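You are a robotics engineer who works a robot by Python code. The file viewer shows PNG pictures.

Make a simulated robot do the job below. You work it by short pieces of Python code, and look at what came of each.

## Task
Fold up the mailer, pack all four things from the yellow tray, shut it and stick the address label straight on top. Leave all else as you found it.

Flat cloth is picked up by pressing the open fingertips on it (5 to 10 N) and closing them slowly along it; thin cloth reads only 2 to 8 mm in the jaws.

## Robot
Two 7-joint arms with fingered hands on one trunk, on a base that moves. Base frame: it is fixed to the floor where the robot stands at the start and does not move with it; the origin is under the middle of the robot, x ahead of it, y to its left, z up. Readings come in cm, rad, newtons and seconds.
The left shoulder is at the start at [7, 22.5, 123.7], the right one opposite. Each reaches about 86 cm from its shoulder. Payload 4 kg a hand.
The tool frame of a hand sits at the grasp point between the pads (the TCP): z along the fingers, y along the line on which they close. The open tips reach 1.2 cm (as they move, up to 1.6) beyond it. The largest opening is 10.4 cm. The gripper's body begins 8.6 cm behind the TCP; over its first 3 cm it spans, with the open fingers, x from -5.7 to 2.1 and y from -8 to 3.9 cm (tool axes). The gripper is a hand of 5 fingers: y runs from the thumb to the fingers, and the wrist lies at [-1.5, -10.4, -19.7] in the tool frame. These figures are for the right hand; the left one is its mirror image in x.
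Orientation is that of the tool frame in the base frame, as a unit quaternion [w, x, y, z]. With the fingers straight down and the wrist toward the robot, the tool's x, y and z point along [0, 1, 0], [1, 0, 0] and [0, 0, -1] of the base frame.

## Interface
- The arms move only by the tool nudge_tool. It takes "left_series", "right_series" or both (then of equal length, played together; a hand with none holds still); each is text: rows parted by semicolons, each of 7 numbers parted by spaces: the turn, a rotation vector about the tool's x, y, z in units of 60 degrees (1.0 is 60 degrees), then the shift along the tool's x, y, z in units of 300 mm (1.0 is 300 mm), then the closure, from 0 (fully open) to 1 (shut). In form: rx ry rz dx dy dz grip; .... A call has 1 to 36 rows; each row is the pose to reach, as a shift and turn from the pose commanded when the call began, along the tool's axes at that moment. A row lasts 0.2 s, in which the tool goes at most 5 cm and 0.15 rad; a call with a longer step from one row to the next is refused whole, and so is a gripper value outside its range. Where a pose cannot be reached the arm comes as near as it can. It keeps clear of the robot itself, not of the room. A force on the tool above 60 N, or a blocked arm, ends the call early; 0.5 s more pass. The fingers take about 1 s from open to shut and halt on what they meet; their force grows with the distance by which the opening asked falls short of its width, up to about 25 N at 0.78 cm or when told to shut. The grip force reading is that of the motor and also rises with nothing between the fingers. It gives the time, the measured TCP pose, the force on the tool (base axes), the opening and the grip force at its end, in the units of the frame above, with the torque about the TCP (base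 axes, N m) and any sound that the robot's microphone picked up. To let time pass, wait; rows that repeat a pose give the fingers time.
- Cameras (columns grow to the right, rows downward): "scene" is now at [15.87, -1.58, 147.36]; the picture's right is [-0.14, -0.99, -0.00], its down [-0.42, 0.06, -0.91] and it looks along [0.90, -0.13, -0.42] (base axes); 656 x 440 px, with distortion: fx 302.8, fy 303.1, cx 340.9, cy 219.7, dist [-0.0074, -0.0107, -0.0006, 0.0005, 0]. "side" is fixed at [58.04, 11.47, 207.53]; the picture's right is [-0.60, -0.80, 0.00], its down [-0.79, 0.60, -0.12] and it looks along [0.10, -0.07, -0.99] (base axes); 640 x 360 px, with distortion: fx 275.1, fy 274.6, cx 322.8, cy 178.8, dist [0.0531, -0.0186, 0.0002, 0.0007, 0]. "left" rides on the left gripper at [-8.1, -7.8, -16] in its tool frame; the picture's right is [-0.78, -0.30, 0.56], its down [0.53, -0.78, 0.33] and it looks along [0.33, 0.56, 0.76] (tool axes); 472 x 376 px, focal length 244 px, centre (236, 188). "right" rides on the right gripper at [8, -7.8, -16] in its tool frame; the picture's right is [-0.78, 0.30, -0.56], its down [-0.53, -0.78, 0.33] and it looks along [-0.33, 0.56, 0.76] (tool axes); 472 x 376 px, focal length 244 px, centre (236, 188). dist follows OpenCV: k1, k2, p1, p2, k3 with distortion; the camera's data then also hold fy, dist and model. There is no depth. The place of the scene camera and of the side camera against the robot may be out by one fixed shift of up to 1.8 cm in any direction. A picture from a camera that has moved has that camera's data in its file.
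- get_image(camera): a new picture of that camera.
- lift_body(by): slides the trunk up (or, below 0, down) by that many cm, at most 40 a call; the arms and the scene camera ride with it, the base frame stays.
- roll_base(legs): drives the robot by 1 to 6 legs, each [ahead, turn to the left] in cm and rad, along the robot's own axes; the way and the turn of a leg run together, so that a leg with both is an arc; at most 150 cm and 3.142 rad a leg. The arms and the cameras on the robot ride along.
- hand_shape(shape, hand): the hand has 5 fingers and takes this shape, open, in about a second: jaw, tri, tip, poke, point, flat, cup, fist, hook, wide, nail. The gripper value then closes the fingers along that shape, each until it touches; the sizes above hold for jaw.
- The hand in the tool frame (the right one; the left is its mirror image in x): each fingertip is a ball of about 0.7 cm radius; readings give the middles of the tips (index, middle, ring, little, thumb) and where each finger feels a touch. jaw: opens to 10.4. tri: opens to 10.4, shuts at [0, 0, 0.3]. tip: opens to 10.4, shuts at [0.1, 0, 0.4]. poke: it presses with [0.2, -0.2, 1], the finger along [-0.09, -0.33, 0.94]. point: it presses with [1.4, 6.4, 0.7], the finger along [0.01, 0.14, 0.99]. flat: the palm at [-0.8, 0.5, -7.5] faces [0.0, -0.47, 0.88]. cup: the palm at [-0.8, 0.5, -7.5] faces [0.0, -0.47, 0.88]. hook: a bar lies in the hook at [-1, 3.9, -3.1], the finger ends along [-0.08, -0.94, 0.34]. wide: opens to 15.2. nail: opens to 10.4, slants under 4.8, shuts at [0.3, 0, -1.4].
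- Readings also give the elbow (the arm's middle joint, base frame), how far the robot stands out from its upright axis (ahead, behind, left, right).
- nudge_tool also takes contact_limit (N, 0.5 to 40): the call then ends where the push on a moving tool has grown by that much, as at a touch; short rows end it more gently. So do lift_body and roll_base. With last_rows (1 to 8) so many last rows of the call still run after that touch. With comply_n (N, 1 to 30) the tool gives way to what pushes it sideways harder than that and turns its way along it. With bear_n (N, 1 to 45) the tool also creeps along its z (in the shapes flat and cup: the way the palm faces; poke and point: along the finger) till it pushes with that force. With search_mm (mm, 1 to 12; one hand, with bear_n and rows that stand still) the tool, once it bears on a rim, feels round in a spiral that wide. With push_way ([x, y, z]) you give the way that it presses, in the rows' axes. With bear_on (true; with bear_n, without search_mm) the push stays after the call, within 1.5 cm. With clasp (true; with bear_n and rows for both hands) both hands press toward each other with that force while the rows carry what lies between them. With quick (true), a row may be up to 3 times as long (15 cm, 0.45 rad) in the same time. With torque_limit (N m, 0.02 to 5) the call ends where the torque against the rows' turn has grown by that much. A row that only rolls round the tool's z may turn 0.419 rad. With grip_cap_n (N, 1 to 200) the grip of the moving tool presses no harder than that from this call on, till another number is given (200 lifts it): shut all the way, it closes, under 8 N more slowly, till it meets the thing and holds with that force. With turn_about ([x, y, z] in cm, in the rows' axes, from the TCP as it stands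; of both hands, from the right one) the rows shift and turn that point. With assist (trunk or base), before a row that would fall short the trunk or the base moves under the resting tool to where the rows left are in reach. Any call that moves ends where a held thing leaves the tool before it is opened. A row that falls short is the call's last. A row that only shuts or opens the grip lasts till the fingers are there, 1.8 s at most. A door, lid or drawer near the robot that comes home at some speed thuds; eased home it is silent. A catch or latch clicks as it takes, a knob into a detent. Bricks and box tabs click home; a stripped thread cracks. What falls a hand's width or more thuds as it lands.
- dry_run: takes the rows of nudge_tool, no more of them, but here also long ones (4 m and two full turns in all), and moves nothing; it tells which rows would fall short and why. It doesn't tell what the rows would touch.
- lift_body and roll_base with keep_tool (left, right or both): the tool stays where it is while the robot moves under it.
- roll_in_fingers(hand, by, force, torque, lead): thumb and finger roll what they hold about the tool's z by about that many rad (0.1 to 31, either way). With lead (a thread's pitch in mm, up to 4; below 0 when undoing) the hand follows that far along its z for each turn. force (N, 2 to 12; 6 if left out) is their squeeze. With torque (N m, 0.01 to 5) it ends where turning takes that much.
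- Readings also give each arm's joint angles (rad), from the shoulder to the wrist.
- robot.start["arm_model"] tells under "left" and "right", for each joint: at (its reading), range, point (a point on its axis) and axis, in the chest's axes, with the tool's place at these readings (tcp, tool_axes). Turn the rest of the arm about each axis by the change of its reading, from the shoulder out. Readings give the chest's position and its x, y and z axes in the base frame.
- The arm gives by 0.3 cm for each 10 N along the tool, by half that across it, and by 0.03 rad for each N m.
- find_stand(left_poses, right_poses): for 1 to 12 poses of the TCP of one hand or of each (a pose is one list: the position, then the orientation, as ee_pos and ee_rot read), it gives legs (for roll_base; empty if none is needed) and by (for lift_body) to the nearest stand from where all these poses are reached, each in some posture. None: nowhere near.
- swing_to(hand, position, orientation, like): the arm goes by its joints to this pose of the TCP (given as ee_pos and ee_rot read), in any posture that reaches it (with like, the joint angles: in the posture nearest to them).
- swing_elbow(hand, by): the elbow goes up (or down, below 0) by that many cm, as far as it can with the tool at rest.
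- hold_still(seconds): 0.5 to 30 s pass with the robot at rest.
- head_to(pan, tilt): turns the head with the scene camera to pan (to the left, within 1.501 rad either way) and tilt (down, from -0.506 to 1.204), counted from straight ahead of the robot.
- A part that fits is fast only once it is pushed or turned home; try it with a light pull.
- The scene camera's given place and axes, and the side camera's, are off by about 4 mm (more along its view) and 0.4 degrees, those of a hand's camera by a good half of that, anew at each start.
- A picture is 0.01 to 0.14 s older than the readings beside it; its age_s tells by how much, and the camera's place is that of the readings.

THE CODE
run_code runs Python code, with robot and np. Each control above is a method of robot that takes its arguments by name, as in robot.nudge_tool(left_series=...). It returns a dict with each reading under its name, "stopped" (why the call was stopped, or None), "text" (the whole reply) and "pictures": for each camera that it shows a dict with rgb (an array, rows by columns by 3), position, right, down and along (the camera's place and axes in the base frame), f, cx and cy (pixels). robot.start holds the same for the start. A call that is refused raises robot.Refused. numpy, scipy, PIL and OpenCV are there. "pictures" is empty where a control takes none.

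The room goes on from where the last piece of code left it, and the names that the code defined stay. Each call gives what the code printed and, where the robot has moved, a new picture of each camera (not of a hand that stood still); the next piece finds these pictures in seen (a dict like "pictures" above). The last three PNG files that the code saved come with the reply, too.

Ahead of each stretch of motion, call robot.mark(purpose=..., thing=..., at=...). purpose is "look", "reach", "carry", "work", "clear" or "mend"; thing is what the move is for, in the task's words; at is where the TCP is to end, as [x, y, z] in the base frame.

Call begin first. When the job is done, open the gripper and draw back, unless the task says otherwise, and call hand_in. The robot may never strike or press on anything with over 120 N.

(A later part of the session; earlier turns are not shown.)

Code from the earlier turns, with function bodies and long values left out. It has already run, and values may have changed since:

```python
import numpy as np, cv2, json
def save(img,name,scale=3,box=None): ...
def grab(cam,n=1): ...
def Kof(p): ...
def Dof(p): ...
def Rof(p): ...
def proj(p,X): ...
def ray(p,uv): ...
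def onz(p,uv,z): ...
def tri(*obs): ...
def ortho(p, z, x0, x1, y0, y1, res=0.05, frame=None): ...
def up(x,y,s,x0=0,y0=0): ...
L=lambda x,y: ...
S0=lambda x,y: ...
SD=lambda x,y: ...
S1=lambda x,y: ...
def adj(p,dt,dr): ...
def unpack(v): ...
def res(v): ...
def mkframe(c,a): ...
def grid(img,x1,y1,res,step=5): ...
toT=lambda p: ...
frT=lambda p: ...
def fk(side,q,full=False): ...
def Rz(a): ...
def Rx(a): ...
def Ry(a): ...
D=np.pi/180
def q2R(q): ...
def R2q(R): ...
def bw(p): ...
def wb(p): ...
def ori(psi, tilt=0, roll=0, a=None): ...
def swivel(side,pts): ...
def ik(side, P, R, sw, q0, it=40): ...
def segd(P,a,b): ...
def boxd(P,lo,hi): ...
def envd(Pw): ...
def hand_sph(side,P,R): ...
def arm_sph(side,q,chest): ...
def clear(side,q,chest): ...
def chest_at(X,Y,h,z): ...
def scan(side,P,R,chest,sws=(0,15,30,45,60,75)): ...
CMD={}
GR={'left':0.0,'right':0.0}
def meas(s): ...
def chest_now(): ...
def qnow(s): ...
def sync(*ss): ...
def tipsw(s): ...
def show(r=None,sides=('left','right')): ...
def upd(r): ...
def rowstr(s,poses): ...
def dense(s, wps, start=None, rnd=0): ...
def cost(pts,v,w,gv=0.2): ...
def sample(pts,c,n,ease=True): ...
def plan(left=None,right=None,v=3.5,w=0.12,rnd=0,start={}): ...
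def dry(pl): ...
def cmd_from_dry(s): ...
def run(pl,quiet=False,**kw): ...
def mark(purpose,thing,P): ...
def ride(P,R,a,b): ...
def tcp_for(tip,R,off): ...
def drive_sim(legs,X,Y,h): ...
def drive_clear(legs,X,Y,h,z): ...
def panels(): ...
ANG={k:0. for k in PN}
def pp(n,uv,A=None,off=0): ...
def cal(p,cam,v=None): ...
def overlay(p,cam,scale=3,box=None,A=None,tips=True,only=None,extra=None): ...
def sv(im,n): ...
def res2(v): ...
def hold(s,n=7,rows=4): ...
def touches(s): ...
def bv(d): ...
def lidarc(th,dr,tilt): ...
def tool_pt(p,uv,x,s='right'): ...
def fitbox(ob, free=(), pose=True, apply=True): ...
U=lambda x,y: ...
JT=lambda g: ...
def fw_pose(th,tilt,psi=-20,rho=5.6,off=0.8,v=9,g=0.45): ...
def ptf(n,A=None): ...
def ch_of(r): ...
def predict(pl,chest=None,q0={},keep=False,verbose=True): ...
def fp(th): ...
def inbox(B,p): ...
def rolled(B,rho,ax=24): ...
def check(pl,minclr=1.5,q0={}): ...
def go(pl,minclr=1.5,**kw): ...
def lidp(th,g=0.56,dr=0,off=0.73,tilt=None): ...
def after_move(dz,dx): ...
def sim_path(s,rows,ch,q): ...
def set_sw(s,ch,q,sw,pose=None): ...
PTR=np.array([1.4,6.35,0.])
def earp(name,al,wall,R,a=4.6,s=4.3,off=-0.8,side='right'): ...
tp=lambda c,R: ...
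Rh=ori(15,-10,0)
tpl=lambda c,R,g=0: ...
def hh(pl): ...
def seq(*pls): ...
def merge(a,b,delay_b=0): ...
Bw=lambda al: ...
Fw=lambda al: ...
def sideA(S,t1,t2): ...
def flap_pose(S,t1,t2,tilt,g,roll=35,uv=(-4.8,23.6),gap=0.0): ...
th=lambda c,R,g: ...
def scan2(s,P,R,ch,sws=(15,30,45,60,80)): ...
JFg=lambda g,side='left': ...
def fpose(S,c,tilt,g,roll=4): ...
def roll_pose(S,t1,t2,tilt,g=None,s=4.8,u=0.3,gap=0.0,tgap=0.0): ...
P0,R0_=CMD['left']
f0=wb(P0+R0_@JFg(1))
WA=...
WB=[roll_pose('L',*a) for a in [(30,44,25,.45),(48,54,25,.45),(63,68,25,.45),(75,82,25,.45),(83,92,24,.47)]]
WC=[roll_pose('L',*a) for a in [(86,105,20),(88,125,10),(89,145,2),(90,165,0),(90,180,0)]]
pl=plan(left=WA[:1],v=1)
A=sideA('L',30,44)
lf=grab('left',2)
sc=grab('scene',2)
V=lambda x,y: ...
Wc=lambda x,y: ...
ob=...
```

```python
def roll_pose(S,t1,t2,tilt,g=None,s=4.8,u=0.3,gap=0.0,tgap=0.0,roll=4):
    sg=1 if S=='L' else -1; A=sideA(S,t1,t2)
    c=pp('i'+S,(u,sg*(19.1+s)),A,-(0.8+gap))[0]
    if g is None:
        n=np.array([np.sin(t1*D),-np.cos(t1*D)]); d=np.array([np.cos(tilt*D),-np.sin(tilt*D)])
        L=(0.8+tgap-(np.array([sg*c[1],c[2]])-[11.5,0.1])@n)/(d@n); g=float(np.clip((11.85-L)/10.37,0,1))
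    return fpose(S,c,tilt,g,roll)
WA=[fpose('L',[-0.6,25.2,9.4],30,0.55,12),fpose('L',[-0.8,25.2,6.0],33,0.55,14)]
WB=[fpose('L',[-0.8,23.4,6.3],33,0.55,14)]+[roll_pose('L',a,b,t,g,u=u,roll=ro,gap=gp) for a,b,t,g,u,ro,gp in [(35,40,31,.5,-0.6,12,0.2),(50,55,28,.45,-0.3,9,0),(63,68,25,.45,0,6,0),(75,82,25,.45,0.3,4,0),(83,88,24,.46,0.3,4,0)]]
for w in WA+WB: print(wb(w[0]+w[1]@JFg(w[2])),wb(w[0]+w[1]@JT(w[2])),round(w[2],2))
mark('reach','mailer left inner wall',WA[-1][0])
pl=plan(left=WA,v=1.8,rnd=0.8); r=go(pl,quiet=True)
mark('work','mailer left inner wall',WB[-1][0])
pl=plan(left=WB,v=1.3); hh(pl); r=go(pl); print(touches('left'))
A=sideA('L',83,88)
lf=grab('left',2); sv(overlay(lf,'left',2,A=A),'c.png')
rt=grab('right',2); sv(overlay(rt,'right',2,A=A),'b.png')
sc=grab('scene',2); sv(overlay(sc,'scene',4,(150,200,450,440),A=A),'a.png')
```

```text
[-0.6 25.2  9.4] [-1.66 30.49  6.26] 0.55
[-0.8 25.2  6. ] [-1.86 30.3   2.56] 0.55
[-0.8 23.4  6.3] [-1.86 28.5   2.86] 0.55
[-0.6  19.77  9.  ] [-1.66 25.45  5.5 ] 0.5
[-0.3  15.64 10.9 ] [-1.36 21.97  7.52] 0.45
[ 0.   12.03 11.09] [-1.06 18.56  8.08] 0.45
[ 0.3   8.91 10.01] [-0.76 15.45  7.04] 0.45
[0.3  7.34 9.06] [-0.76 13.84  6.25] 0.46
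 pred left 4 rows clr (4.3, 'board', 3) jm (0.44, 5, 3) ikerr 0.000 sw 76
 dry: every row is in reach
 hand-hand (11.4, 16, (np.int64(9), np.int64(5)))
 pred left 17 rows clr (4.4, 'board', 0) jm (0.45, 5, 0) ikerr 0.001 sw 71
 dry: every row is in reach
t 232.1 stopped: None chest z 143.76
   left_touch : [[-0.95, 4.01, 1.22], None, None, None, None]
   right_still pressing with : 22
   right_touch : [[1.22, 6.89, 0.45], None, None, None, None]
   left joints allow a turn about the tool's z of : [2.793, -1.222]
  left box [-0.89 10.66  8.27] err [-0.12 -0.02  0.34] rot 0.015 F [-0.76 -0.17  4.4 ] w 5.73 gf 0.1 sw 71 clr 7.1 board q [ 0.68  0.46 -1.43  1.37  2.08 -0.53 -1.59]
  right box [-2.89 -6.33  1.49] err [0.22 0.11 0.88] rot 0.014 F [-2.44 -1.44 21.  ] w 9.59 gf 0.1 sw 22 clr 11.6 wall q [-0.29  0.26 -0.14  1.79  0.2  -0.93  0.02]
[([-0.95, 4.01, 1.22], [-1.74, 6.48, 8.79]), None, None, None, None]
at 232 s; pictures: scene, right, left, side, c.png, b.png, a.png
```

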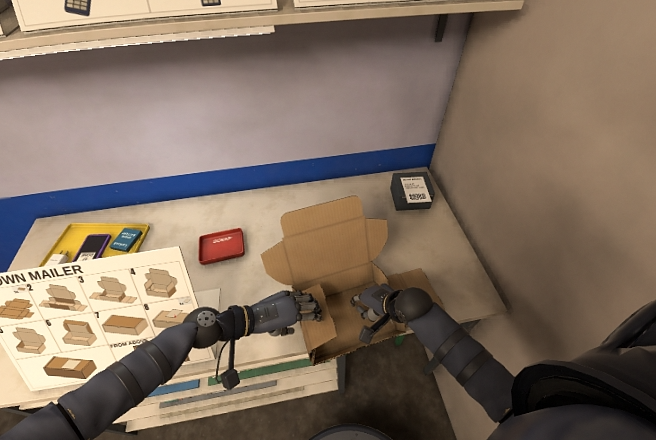

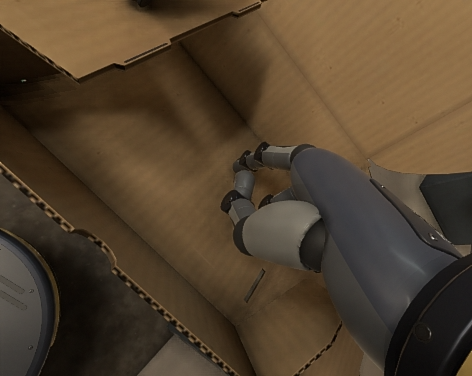

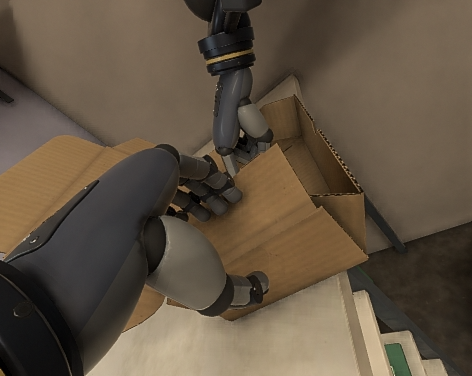

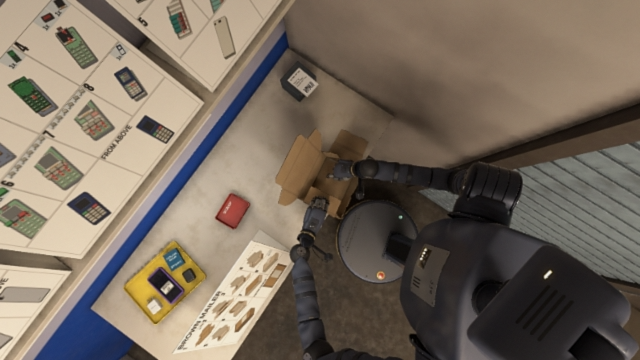

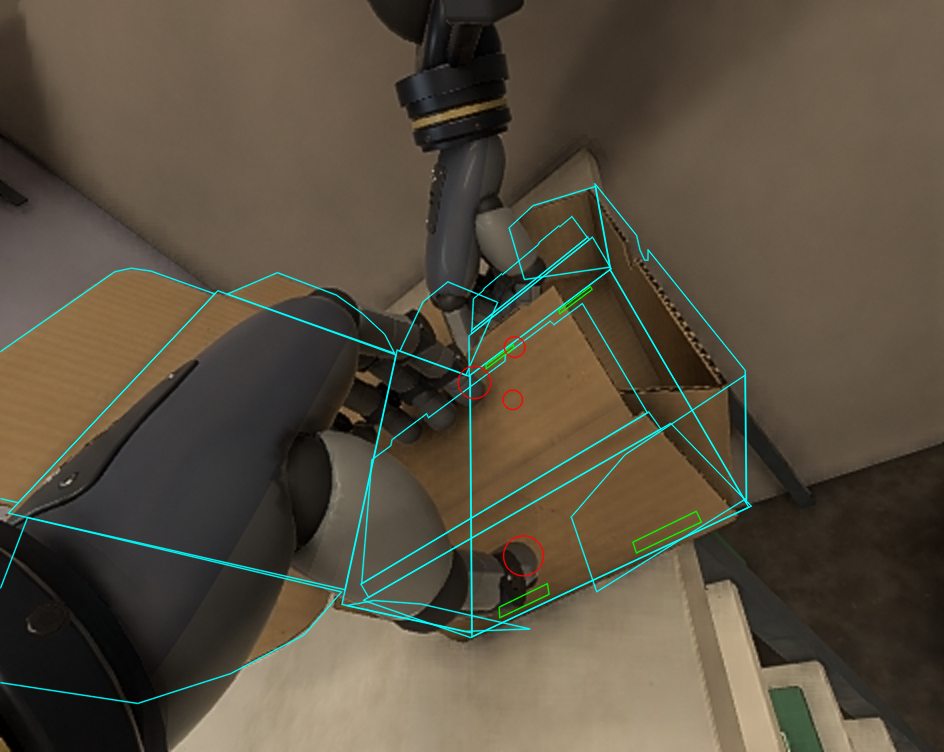

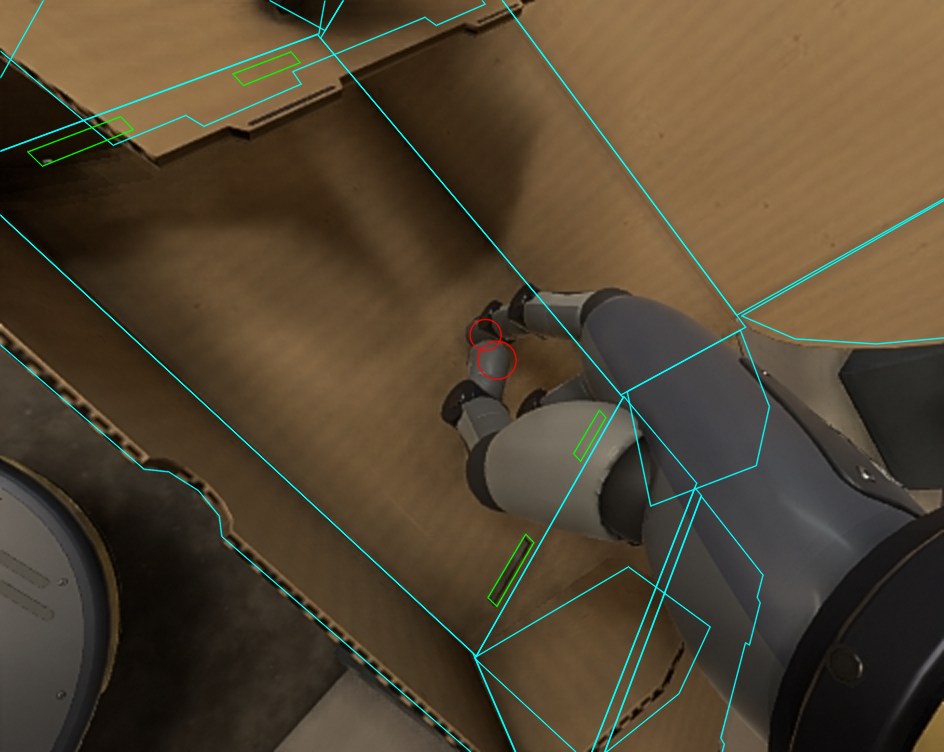

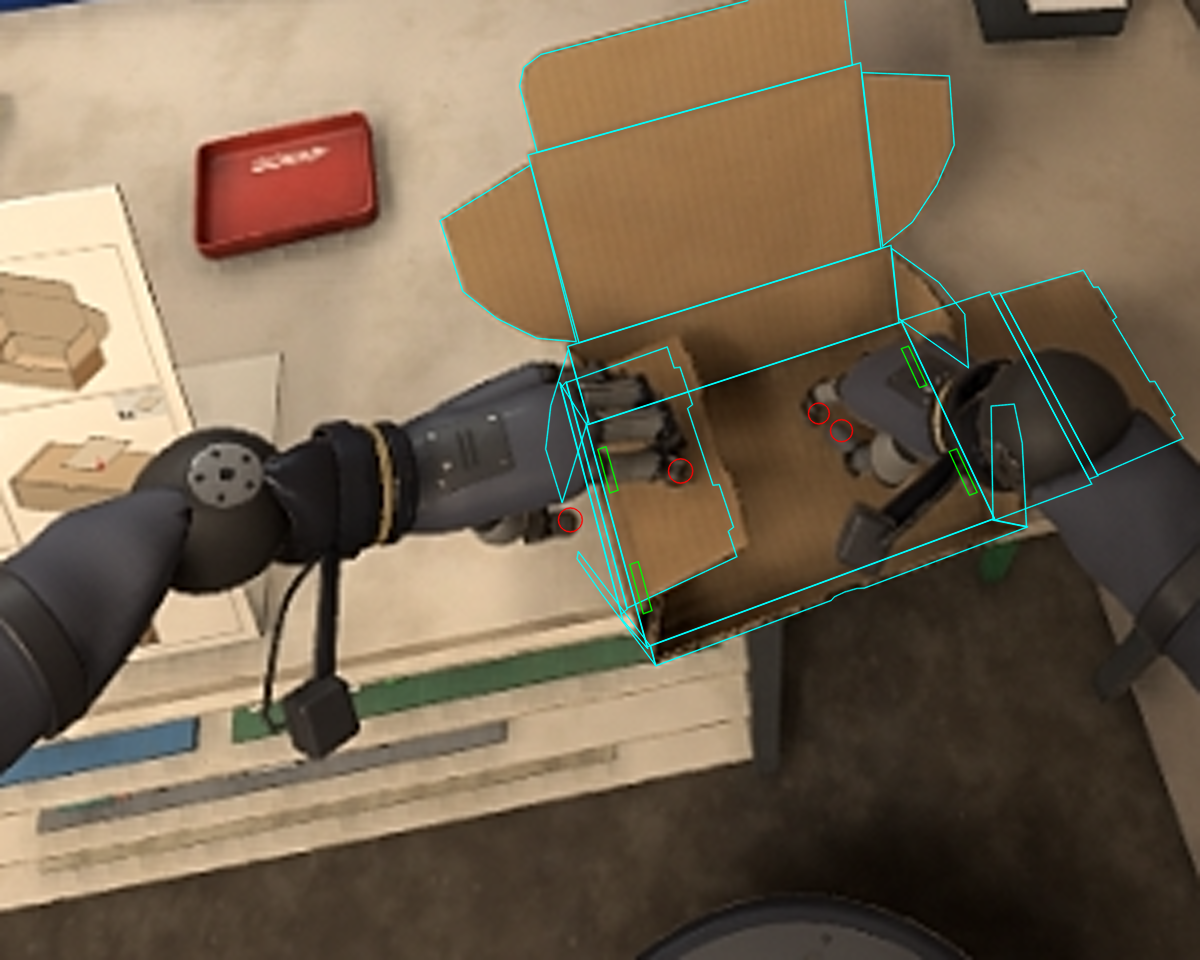

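```python
save(lf['rgb'],'c.png',6,(260,100,420,290))
save(rt['rgb'],'b.png',4,(0,0,280,200))
ob=[(rt,'right','iL',(-6.8,25.7),up(157,160,2)),(lf,'left','iL',(-6.8,25.7),up(558,288,2)),(lf,'left','oL',(-7.5,18.45),up(645,416,2)),(sc,'scene','iL',(-6.8,25.7),V(745,545)),(sc,'scene','iL',(6.8,25.7),V(678,338))]
ANG.update(oL=88,sL=40,iL=40)
fitbox(ob,free=('oL','sL','iL'),pose=False)
print(pp('iL',(0,25.7)),pp('iL',(0,19.1)))
```

```text
centre [65.49  2.72] T [ 62.85 -18.58] ang T 8.51 shift [ 0.01 -0.  ] {'oL': np.float64(91.6), 'sL': np.float64(69.9), 'iL': np.float64(-0.5)} res [[-1.1, 0.2], [4.5, -3.1], [6.7, -7.2], [1.7, 0.1], [0.6, -0.4]]
[[0.   4.45 9.4 ]] [[ 0.   10.69  7.25]]
at 232 s; pictures: c.png, b.png
```

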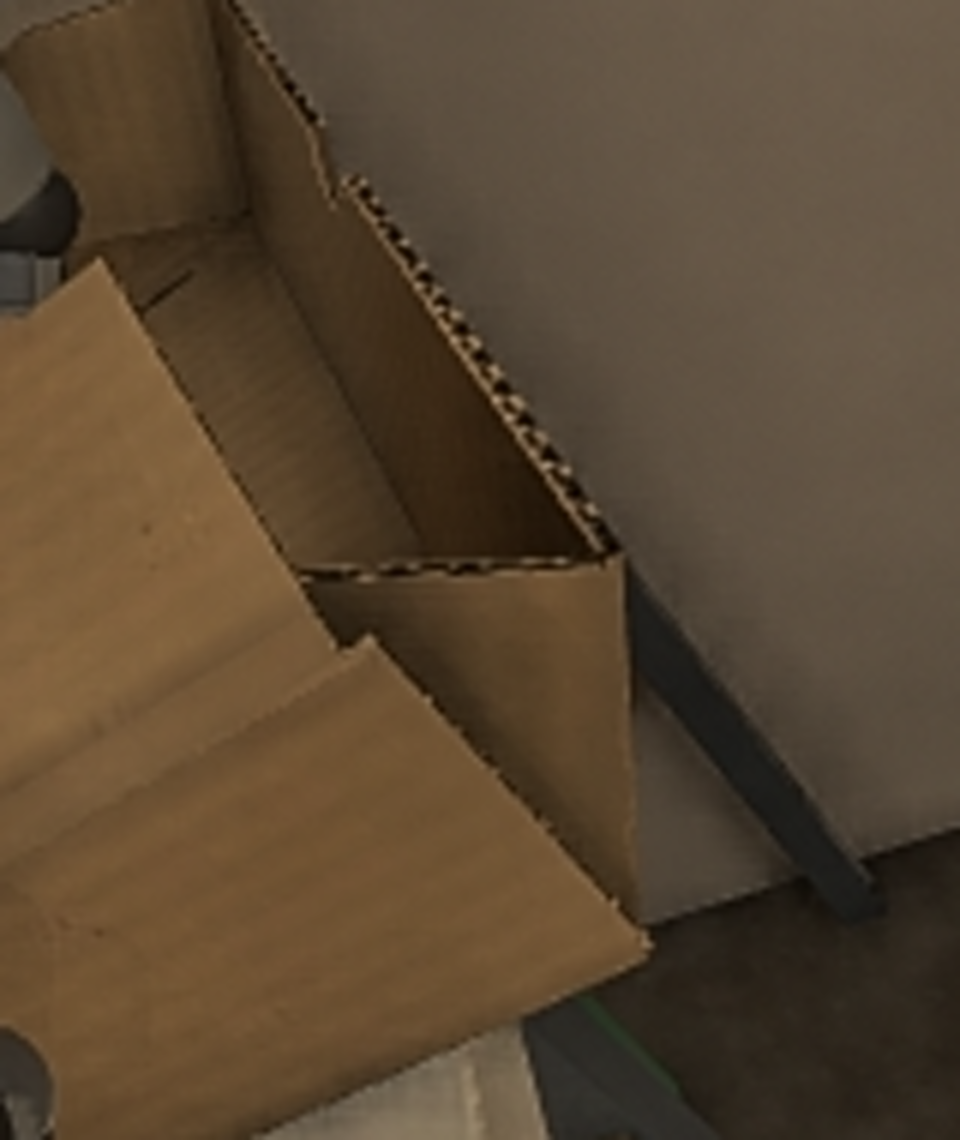

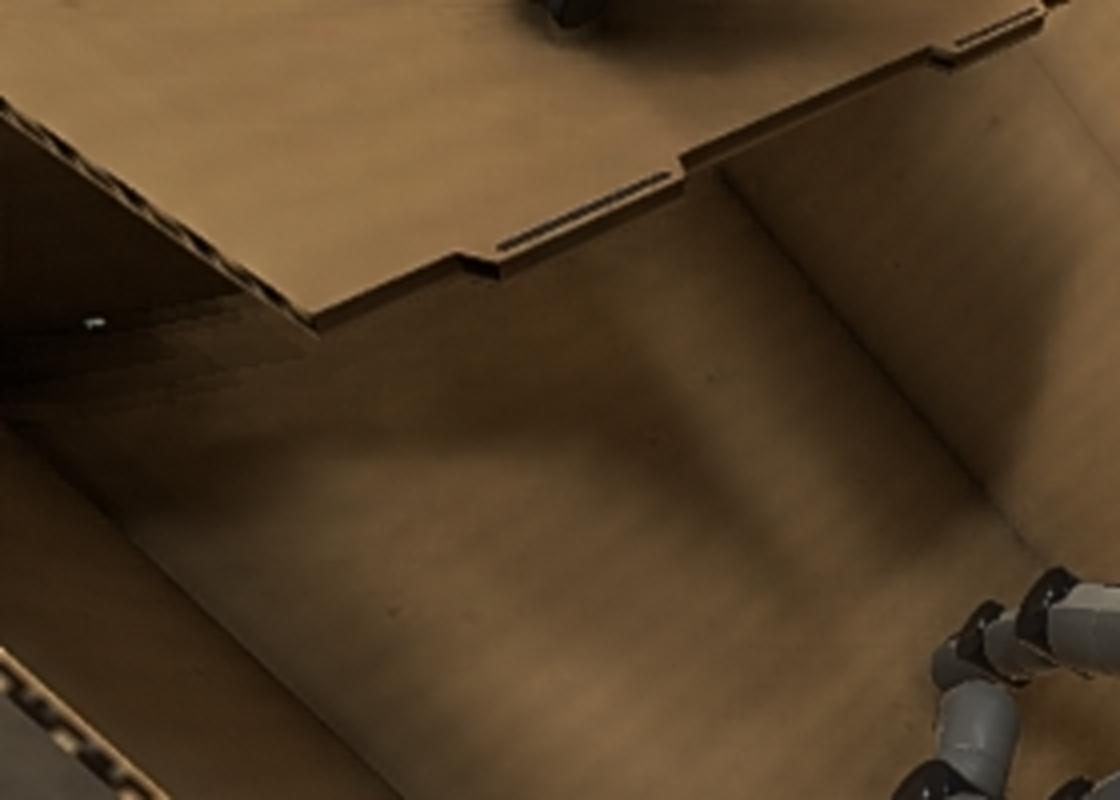

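```python
ANG.update(oL=91,sL=55,iL=16,eFL=115,eBL=115,eBR=76,eFR=77,B=66,F=66)
Rz_=ori(-25,10,0)
WF=np.array([-0.25,8.3,-1.3]); WT=np.array([0,-8.3,-1.3])
c=pp('eBR',(13.05,-17.1))[0]; print('ear contact',c)
hov=tcp_for(c+[0,0,5.5],Rz_,WF); print(wb(hov+Rz_@WT))
CMD['right']=(cmd_from_dry('right')[0],Rh)
P0=CMD['right'][0]
pl=plan(right=[(P0+[0,0,4],Rh,0),(P0+bv([0,-1.5,9.5]),ori(5,-4,0),0),(hov,Rz_,0)],v=2.6,rnd=1.5)
for a in pl['right']: print(wb(a[0]+a[1]@PTR),wb(a[0]+a[1]@np.array([0,-4,-6])))
hh(pl)
mark('reach','mailer front and back walls',hov)
r=go(pl)
r=upd(robot.hand_shape(shape='wide',hand='right')); GR['right']=0; show(r); print(r['right_fingertips'])
for g in (0,0.15,0.3,0.45):
    t=robot.dry_run(right_series=f'0 0 0 0 0 0 {g}')['text']; l=[x for x in t.split('\n') if x.startswith('right fingertips')][0]
    T_=np.array(json.loads(l[l.index('[['):])); print(g,np.round((T_-CMD['right'][0])@CMD['right'][1],1).tolist())
rt=grab('right',2); sv(overlay(rt,'right',2),'b.png')
lf=grab('left',2); sv(overlay(lf,'left',2),'c.png')
sc=grab('scene',2); sv(overlay(sc,'scene',4,(150,200,450,440)),'a.png')
```

```text
ear contact [  4.56 -12.7    7.55]
[-10.15  -5.57  10.17]
[ 2.65 -3.44  0.25] [-5.83 -7.17  7.96]
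[ 2.65 -3.47  2.42] [-5.83 -7.2  10.12]
[ 2.84 -4.27  5.13] [-6.09 -7.53 12.52]
[ 3.06 -5.39  7.88] [-6.42 -8.01 14.83]
[ 3.34 -6.53  9.52] [-6.73 -8.1  15.94]
[ 3.57 -7.44  9.95] [-6.91 -7.89 15.87]
[ 3.72 -8.37 10.39] [-7.02 -7.65 15.79]
[ 3.78 -9.31 10.85] [-7.08 -7.37 15.69]
[  3.75 -10.09  11.23] [-7.08 -7.13 15.59]
[  3.72 -10.49  11.43] [-7.06 -7.01 15.54]
 hand-hand (10.6, 9, (np.int64(9), np.int64(5)))
 pred right 10 rows clr (11.2, 'wall', 3) jm (0.22, 2, 9) ikerr 0.000 sw -18
 dry: every row is in reach
t 234.6 stopped: None chest z 143.72
   left_touch : [[-1.0, 3.82, 1.21], None, None, None, None]
   right joints allow a turn about the tool's z of : [0.349, -5.585]
  left box [-0.7  10.69  8.25] err [0.08 0.02 0.32] rot 0.007 F [-1.42  0.96  3.7 ] w 5.59 gf 0.0 sw 71 clr 6.7 board q [ 0.68  0.46 -1.43  1.37  2.07 -0.53 -1.58]
  right box [-2.8  -9.18 10.46] err [-0.26 -0.06  0.13] rot 0.006 F [-0.17  0.32  0.4 ] w 0.0 gf 0.1 sw 3 clr 13.4 wall q [-0.46  0.12 -0.18  2.1  -0.58 -1.04  0.89]
t 235.5 stopped: None chest z 143.72
   left_touch : [[-0.91, 3.74, 1.03], None, None, None, None]
  left box [-0.66 10.67  8.19] err [ 0.12 -0.01  0.26] rot 0.007 F [-1.17 -0.3   3.4 ] w 5.6 gf 0.1 sw 71 clr 6.7 board q [ 0.68  0.46 -1.43  1.37  2.07 -0.53 -1.58]
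  right box [-2.82 -9.22 10.43] err [-0.28 -0.1   0.1 ] rot 0.006 F [-0.33 -1.07  0.7 ] w 12.63 gf 0.0 sw 3 clr 13.3 wall q [-0.46  0.12 -0.18  2.1  -0.58 -1.04  0.89]
[[0.57, 8.2, -1.4], [-1.13, 7.5, -0.82], [-2.72, 7.37, -1.19], [-4.66, 6.77, -2.66], [0.15, -8.1, -1.23]]
0 [[0.4, 8.0, -1.6], [-1.3, 8.1, -1.5], [-2.9, 8.0, -1.8], [-4.7, 7.3, -3.7], [-0.1, -8.6, -1.6]]
0.15 [[0.4, 8.0, -1.6], [-1.3, 8.1, -1.5], [-2.9, 8.0, -1.8], [-4.7, 7.3, -3.7], [-0.1, -8.6, -1.6]]
0.3 [[0.4, 8.0, -1.6], [-1.3, 8.1, -1.5], [-2.9, 8.0, -1.8], [-4.7, 7.3, -3.7], [-0.1, -8.6, -1.6]]
0.45 [[0.4, 8.0, -1.6], [-1.3, 8.1, -1.5], [-2.9, 8.0, -1.8], [-4.7, 7.3, -3.7], [-0.1, -8.6, -1.6]]
at 236 s; pictures: scene, right, side, b.png, c.png, a.png
```

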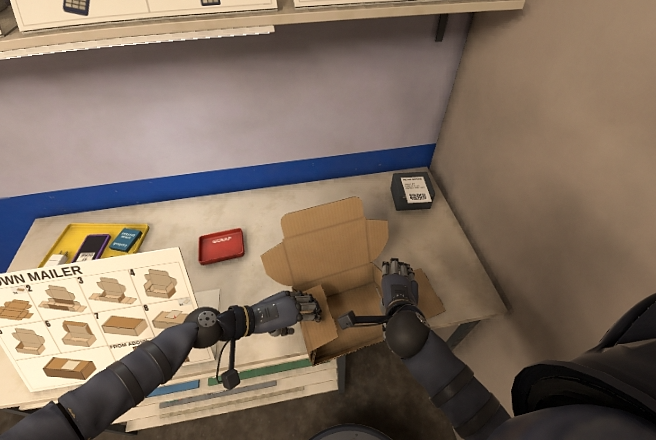

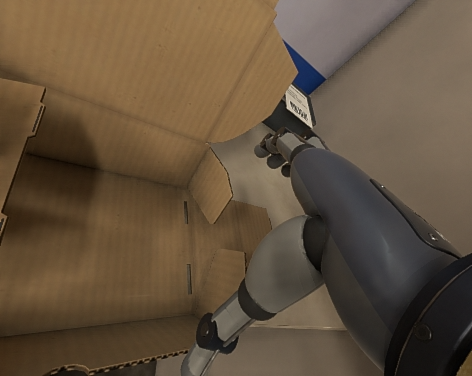

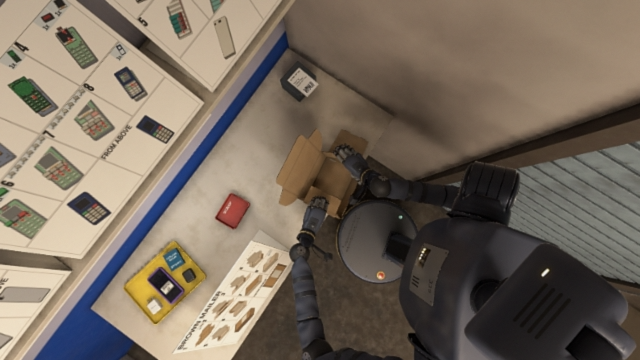

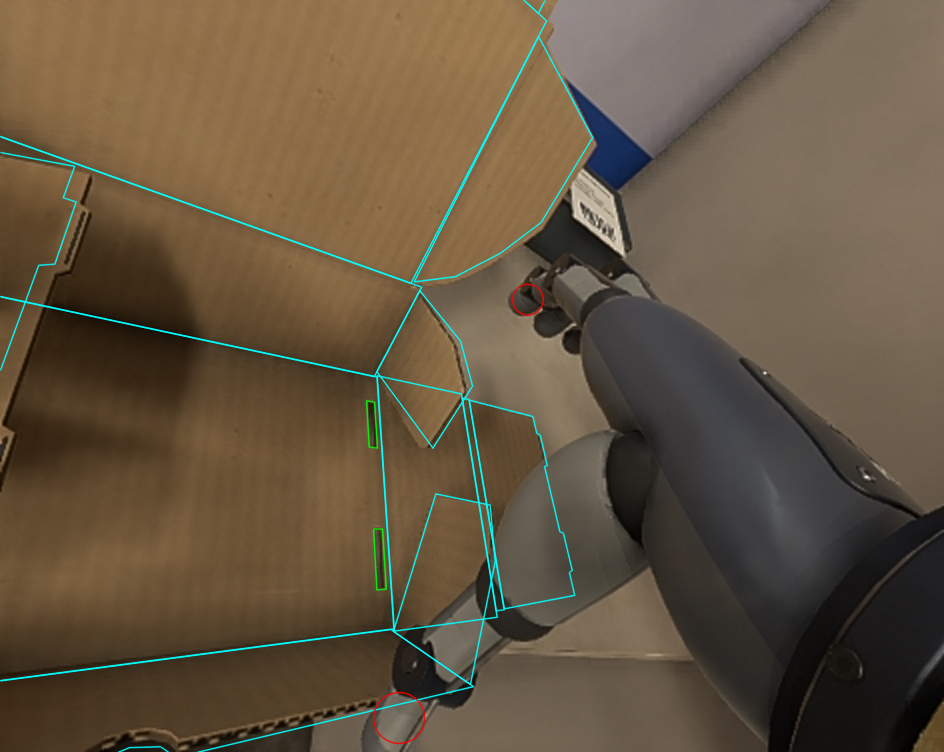

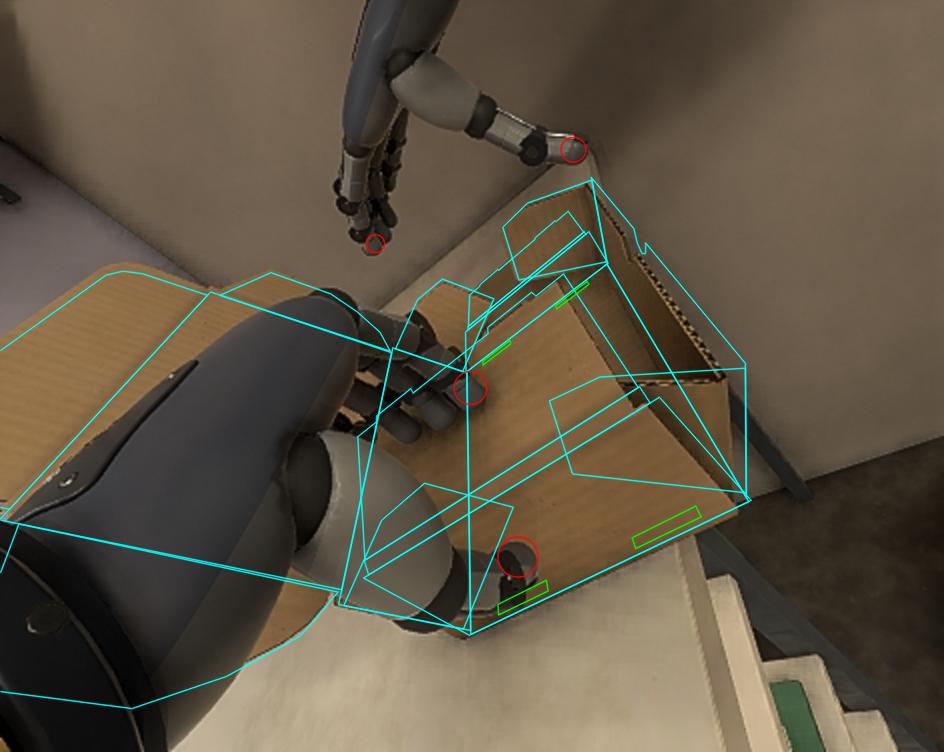

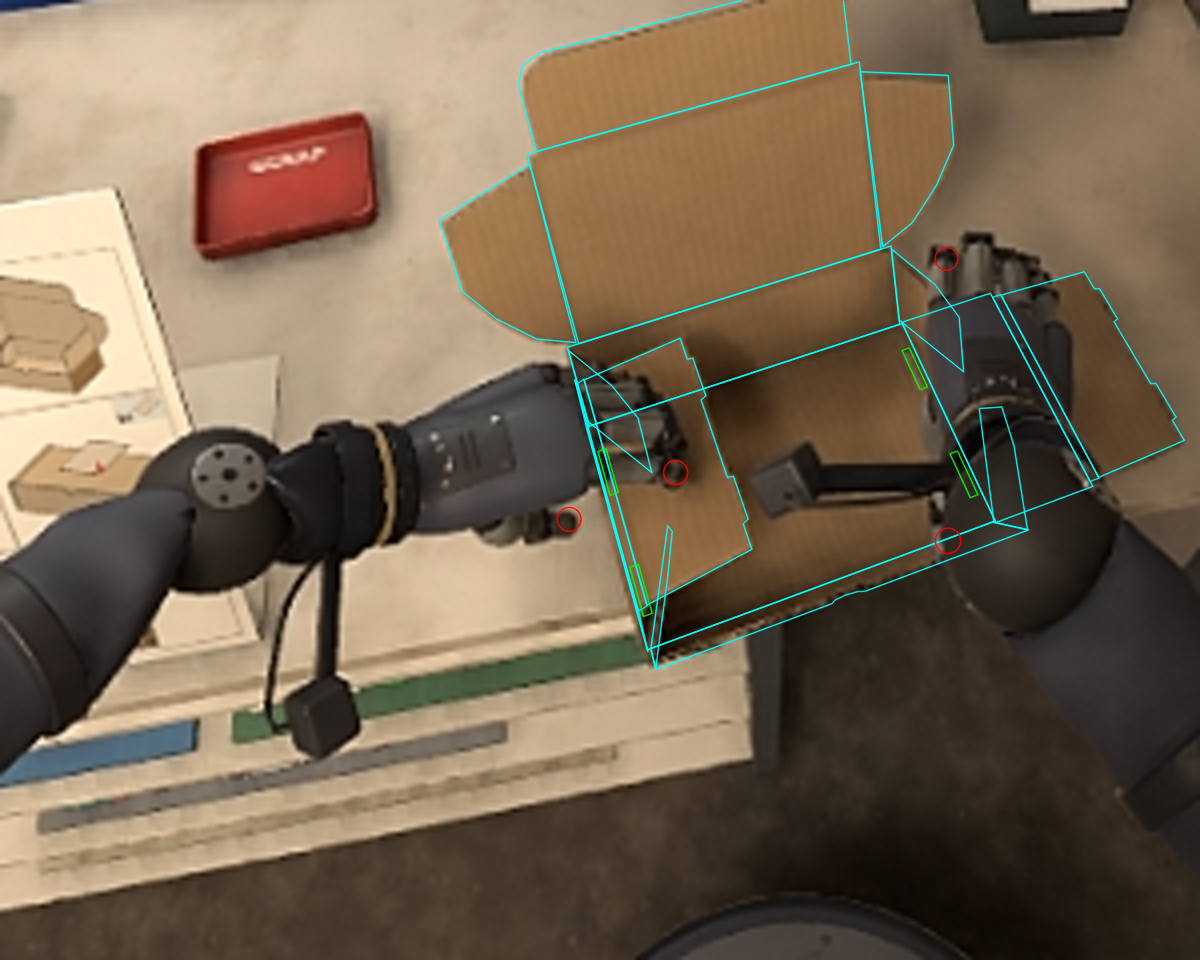

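```python
sv(overlay(rt,'right',6,(160,120,300,260)),'b.png'); save(rt['rgb'],'a.png',6,(160,120,300,260)); save(lf['rgb'],'c.png',6,(170,70,330,200))
print(robot.dry_run(right_series='0 0 0 0 0 0 0')['text'])
```

```text
every row is in reach
right fingertips at the last pose, as now bent (base frame): [[75.0, -5.8, 98.3], [75.2, -7.5, 98.2], [75.1, -9.1, 98.5], [74.2, -11.0, 100.2], [58.7, -7.0, 95.4]]
at 236 s; pictures: scene, side, b.png, a.png, c.png
```

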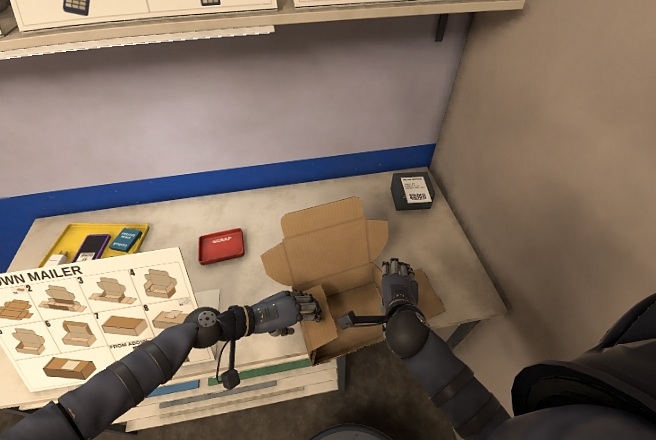

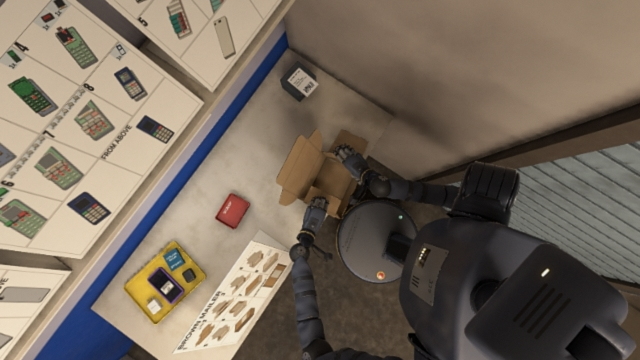

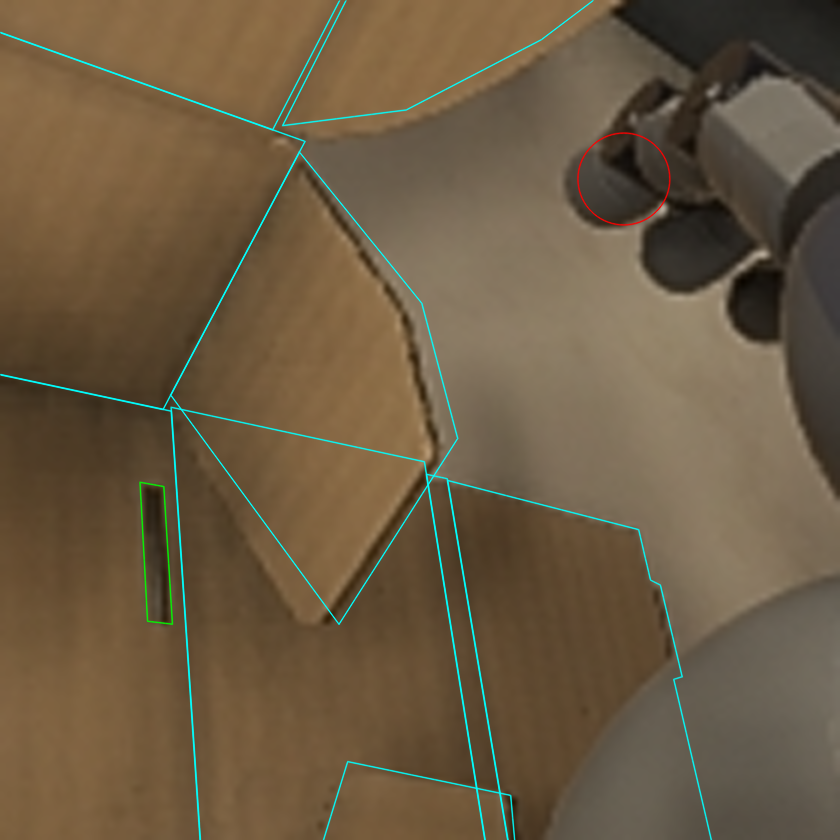

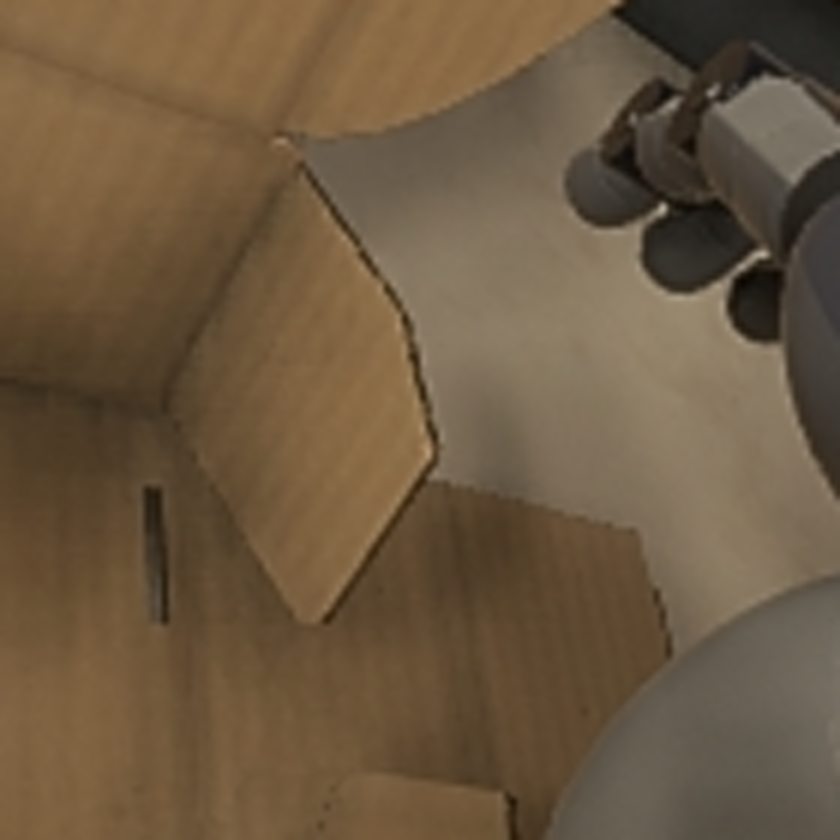

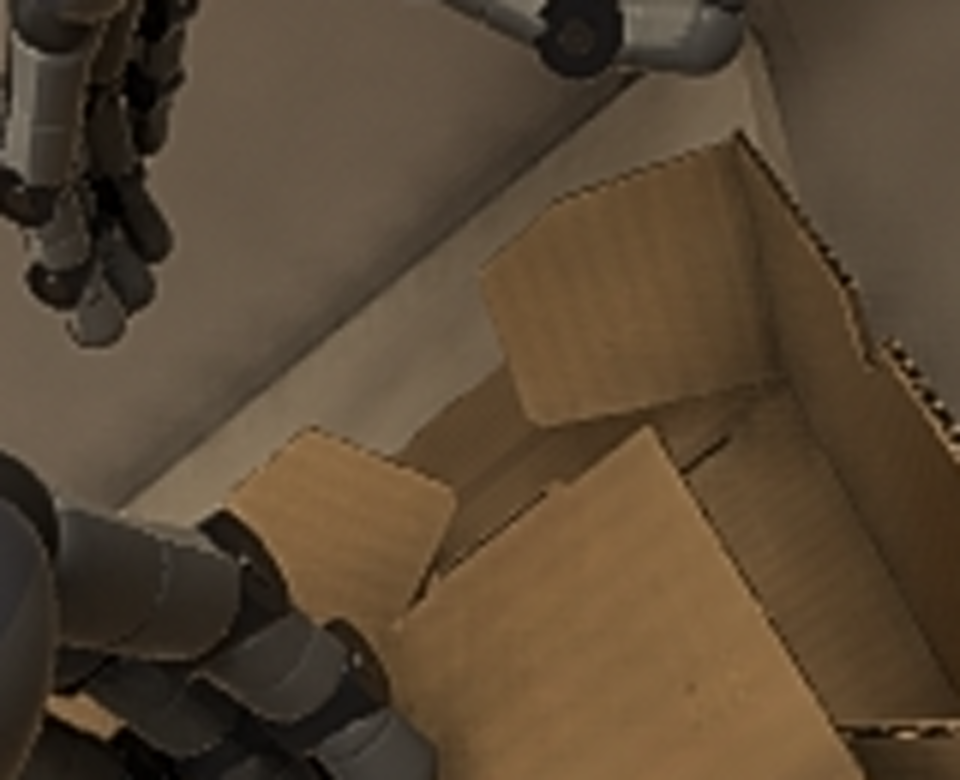

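```python
Rr=lambda x,y:up(x,y,6,160,120); Ll=lambda x,y:up(x,y,6,170,70)
for a,b in [((405,318),(312,428)),((436,458),(457,495))]:
    X,e=tri((cal(rt,'right'),Rr(*a)),(cal(lf,'left'),Ll(*b))); print(wb(X),e)
ob=[(rt,'right','eBR',(13.7,-16),Rr(405,318)),(rt,'right','eBR',(12.4,-18.3),Rr(437,458)),(rt,'right','eBR',(7.8,-18.3),Rr(318,625)),(rt,'right','B',(14.25,-11.0),Rr(283,141)),
    (rt,'right','dR',(26,-16.45),up(597,145,2)),(rt,'right','F',(-14.2,-1.15),up(178,740,2)),(sc,'scene','dL',(26,16.45),V(441,220)),(sc,'scene','dR',(26,-16.45),V(950,77))]
fitbox(ob,free=('B','eBR','F'),pose=False)
print(pp('eBR',[(13.7,-16),(12.4,-18.3)]))
print(wb(tipsw('right')))
```

```text
[  3.54 -11.07   8.28] [array([-1.6, 10. ]), array([-6.5,  1. ])]
[  4.19 -16.14   2.36] [array([-2.3, 12.3]), array([-8.7,  1.5])]
centre [65.49  2.72] T [ 62.85 -18.58] ang T 8.50 shift [0. 0.] {'B': np.float64(67.8), 'eBR': np.float64(78.5), 'F': np.float64(68.3)} res [[0.5, -0.7], [0.0, -1.1], [-0.2, 1.2], [1.8, 0.6], [0.1, -1.9], [3.1, 0.2], [-0.1, 1.6], [0.4, 0.8]]
[[  5.52 -12.24   7.67]
 [  2.94 -12.7    7.32]]
[[  4.53 -11.98  13.25]
 [  3.28 -13.28  12.56]
 [  2.44 -14.64  12.91]
 [  0.85 -16.04  14.26]
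 [-10.19  -5.65  10.21]]
at 236 s; pictures: none, as the robot has not moved
```

```python
def ear_c(B,al=78.5,a=5.7,h=0.42):
    A=dict(ANG); A['B']=B; A['eBR']=al
    s=13.7-(a-4.7)*1.3/2.3
    return pp('eBR',(s+h*0.87,-(11.3+a+h*0.49)),A)[0]
for B in (67.8,75,83,90,93): print(B,ear_c(B))
Rz1=ori(-25,2,6)
WF=np.array([-0.28,7.1,-0.45])
w=(tcp_for(ear_c(67.8)+[0,0,1.6],Rz1,WF),Rz1,0.16)
mark('reach','mailer front and back walls',w[0])
pl=plan(right=[w],v=1.3); pl['right']+=[w]
r=go(pl); print(r['right_fingertips']); print(wb(tipsw('right')))
rt=grab('right',2); sv(overlay(rt,'right',2),'b.png')
lf=grab('left',2); save(lf['rgb'],'c.png',5,(170,70,370,220))
```

```text
67.8 [  4.35 -12.48   7.93]
75 [  3.39 -12.48   7.49]
83 [  2.4  -12.48   6.86]
90 [  1.61 -12.48   6.2 ]
93 [  1.3  -12.48   5.89]
 pred right 3 rows clr (11.9, 'wall', 2) jm (0.44, 4, 0) ikerr 0.000 sw 13
 dry: every row is in reach
t 236.9 stopped: None chest z 143.74
   left_touch : [[-1.04, 3.72, 1.25], None, None, None, None]
   right joints allow a turn about the tool's z of : [0.698, -1.396]
  left box [-0.62 10.69  8.18] err [0.16 0.02 0.25] rot 0.007 F [-0.52  0.95  3.3 ] w 5.58 gf 0.2 sw 71 clr 6.7 board q [ 0.68  0.46 -1.43  1.37  2.07 -0.52 -1.58]
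  right box [-2.22 -9.23  9.02] err [-0.29 -0.04  0.15] rot 0.002 F [-0.27 -0.09 -1.  ] w 13.15 gf 0.1 sw 17 clr 10.3 wall q [-0.4   0.24 -0.16  2.07 -0.28 -1.09  0.91]
[[0.61, 6.97, -0.43], [-1.08, 7.1, -0.38], [-2.72, 7.18, -0.66], [-4.4, 6.82, -2.69], [0.04, -7.39, -0.76]]
[[  4.31 -11.67   9.75]
 [  3.72 -13.24   9.53]
 [  3.09 -14.78   9.64]
 [  1.9  -16.3   11.47]
 [ -8.95  -6.12   9.52]]
at 237 s; pictures: scene, right, side, b.png, c.png
```

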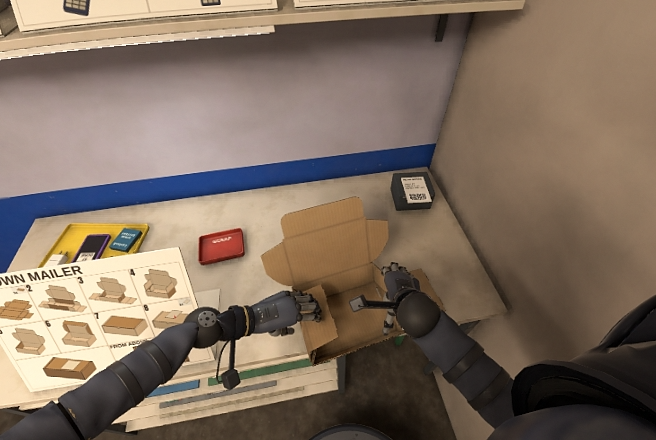

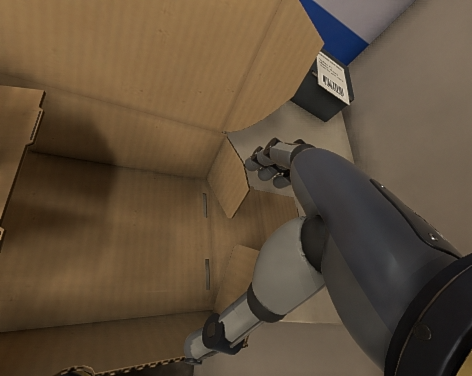

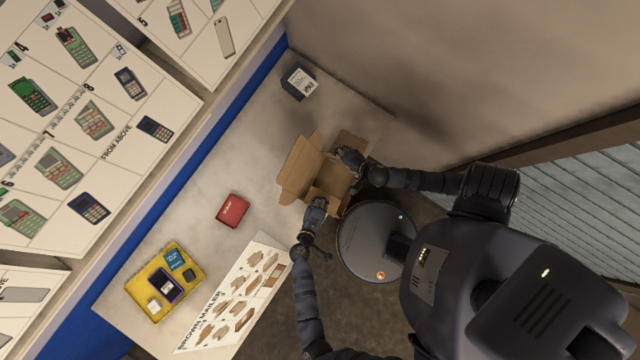

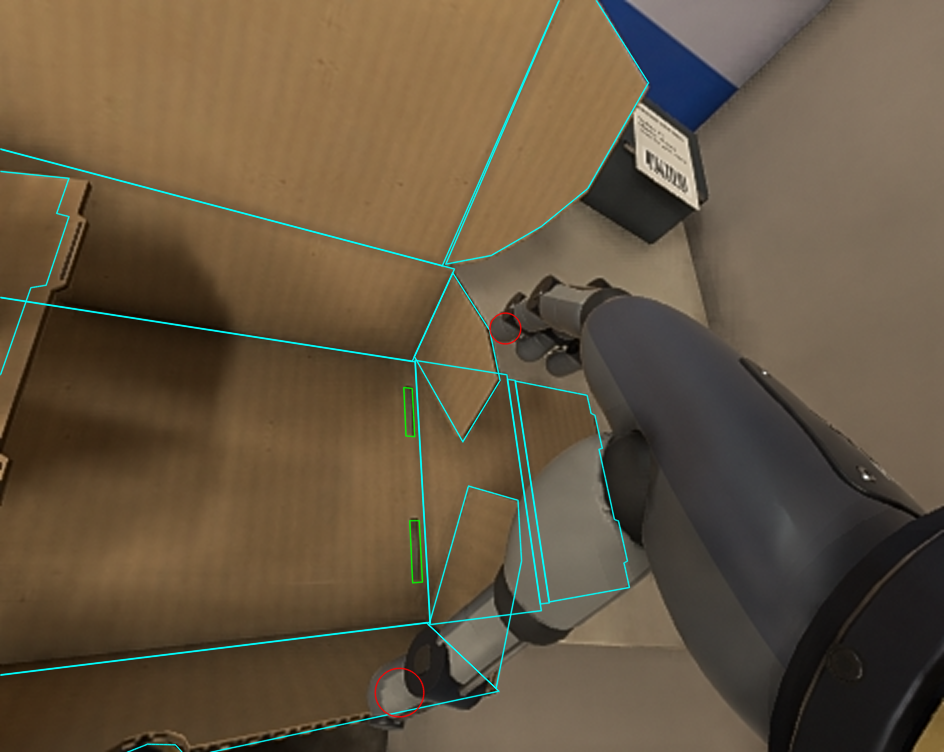

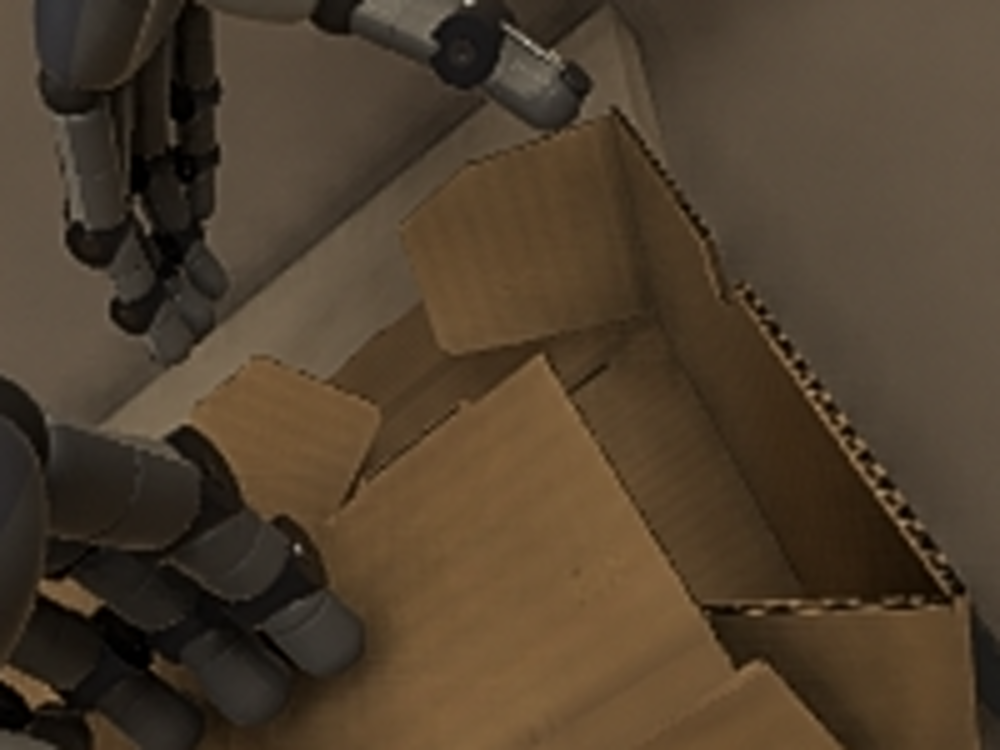

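```python
WF=np.array([-0.24,7.04,-0.41]); dc=np.array([0.28,0.02,-0.25])
ws=[(tcp_for(ear_c(B)+dc,ori(-25,t,6),WF),ori(-25,t,6),0.16) for B,t in [(67.8,0),(73,-1.5),(79,-2),(85,0),(90,4)]]
for w in ws: print(wb(w[0]+w[1]@WF),wb(w[0]+w[1]@np.array([0.04,-7.39,-0.76])))
mark('work','mailer front and back walls',ws[-1][0])
r=go(plan(right=ws,v=0.6),contact_limit=12); print(touches('right')); print(wb(tipsw('right'))); print(touches('left'))
A=dict(ANG); A['B']=90
rt=grab('right',2); sv(overlay(rt,'right',2,A=A),'b.png')
lf=grab('left',2); save(lf['rgb'],'c.png',4,(150,60,400,280))
```

```text
[  4.63 -12.46   7.68] [-8.35 -6.14  8.06]
[  3.93 -12.46   7.38] [-9.03 -6.15  8.13]
[  3.16 -12.46   6.94] [-9.79 -6.15  7.82]
[  2.45 -12.46   6.43] [-10.53  -6.14   6.81]
[  1.89 -12.46   5.95] [-11.08  -6.14   5.32]
 pred right 11 rows clr (10.0, 'wall', 7) jm (0.47, 4, 0) ikerr 0.001 sw 14
 dry: every row is in reach
t 239.7 stopped: None chest z 143.72
   left_touch : [[-1.0, 3.71, 1.2], None, None, None, None]
   right joints allow a turn about the tool's z of : [0.524, -1.396]
  left box [-0.6  10.69  8.15] err [0.18 0.02 0.22] rot 0.006 F [-1.37  1.49  4.2 ] w 5.55 gf 0.0 sw 71 clr 6.7 board q [ 0.68  0.46 -1.43  1.37  2.07 -0.53 -1.58]
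  right box [-4.67 -9.38  5.27] err [-0.34 -0.14  0.19] rot 0.009 F [ 0.31 -0.27  0.2 ] w 12.77 gf 0.1 sw 14 clr 10.5 wall q [-0.49  0.2  -0.16  1.98 -0.41 -0.9   0.98]
None
[[  1.5  -11.64   6.2 ]
 [  1.29 -13.31   6.03]
 [  0.65 -14.88   6.2 ]
 [ -0.59 -16.38   8.02]
 [-11.15  -6.45   5.23]]
[([-1.0, 3.71, 1.2], [-1.5, 6.79, 8.52]), None, None, None, None]
at 240 s; pictures: scene, right, side, b.png, c.png
```

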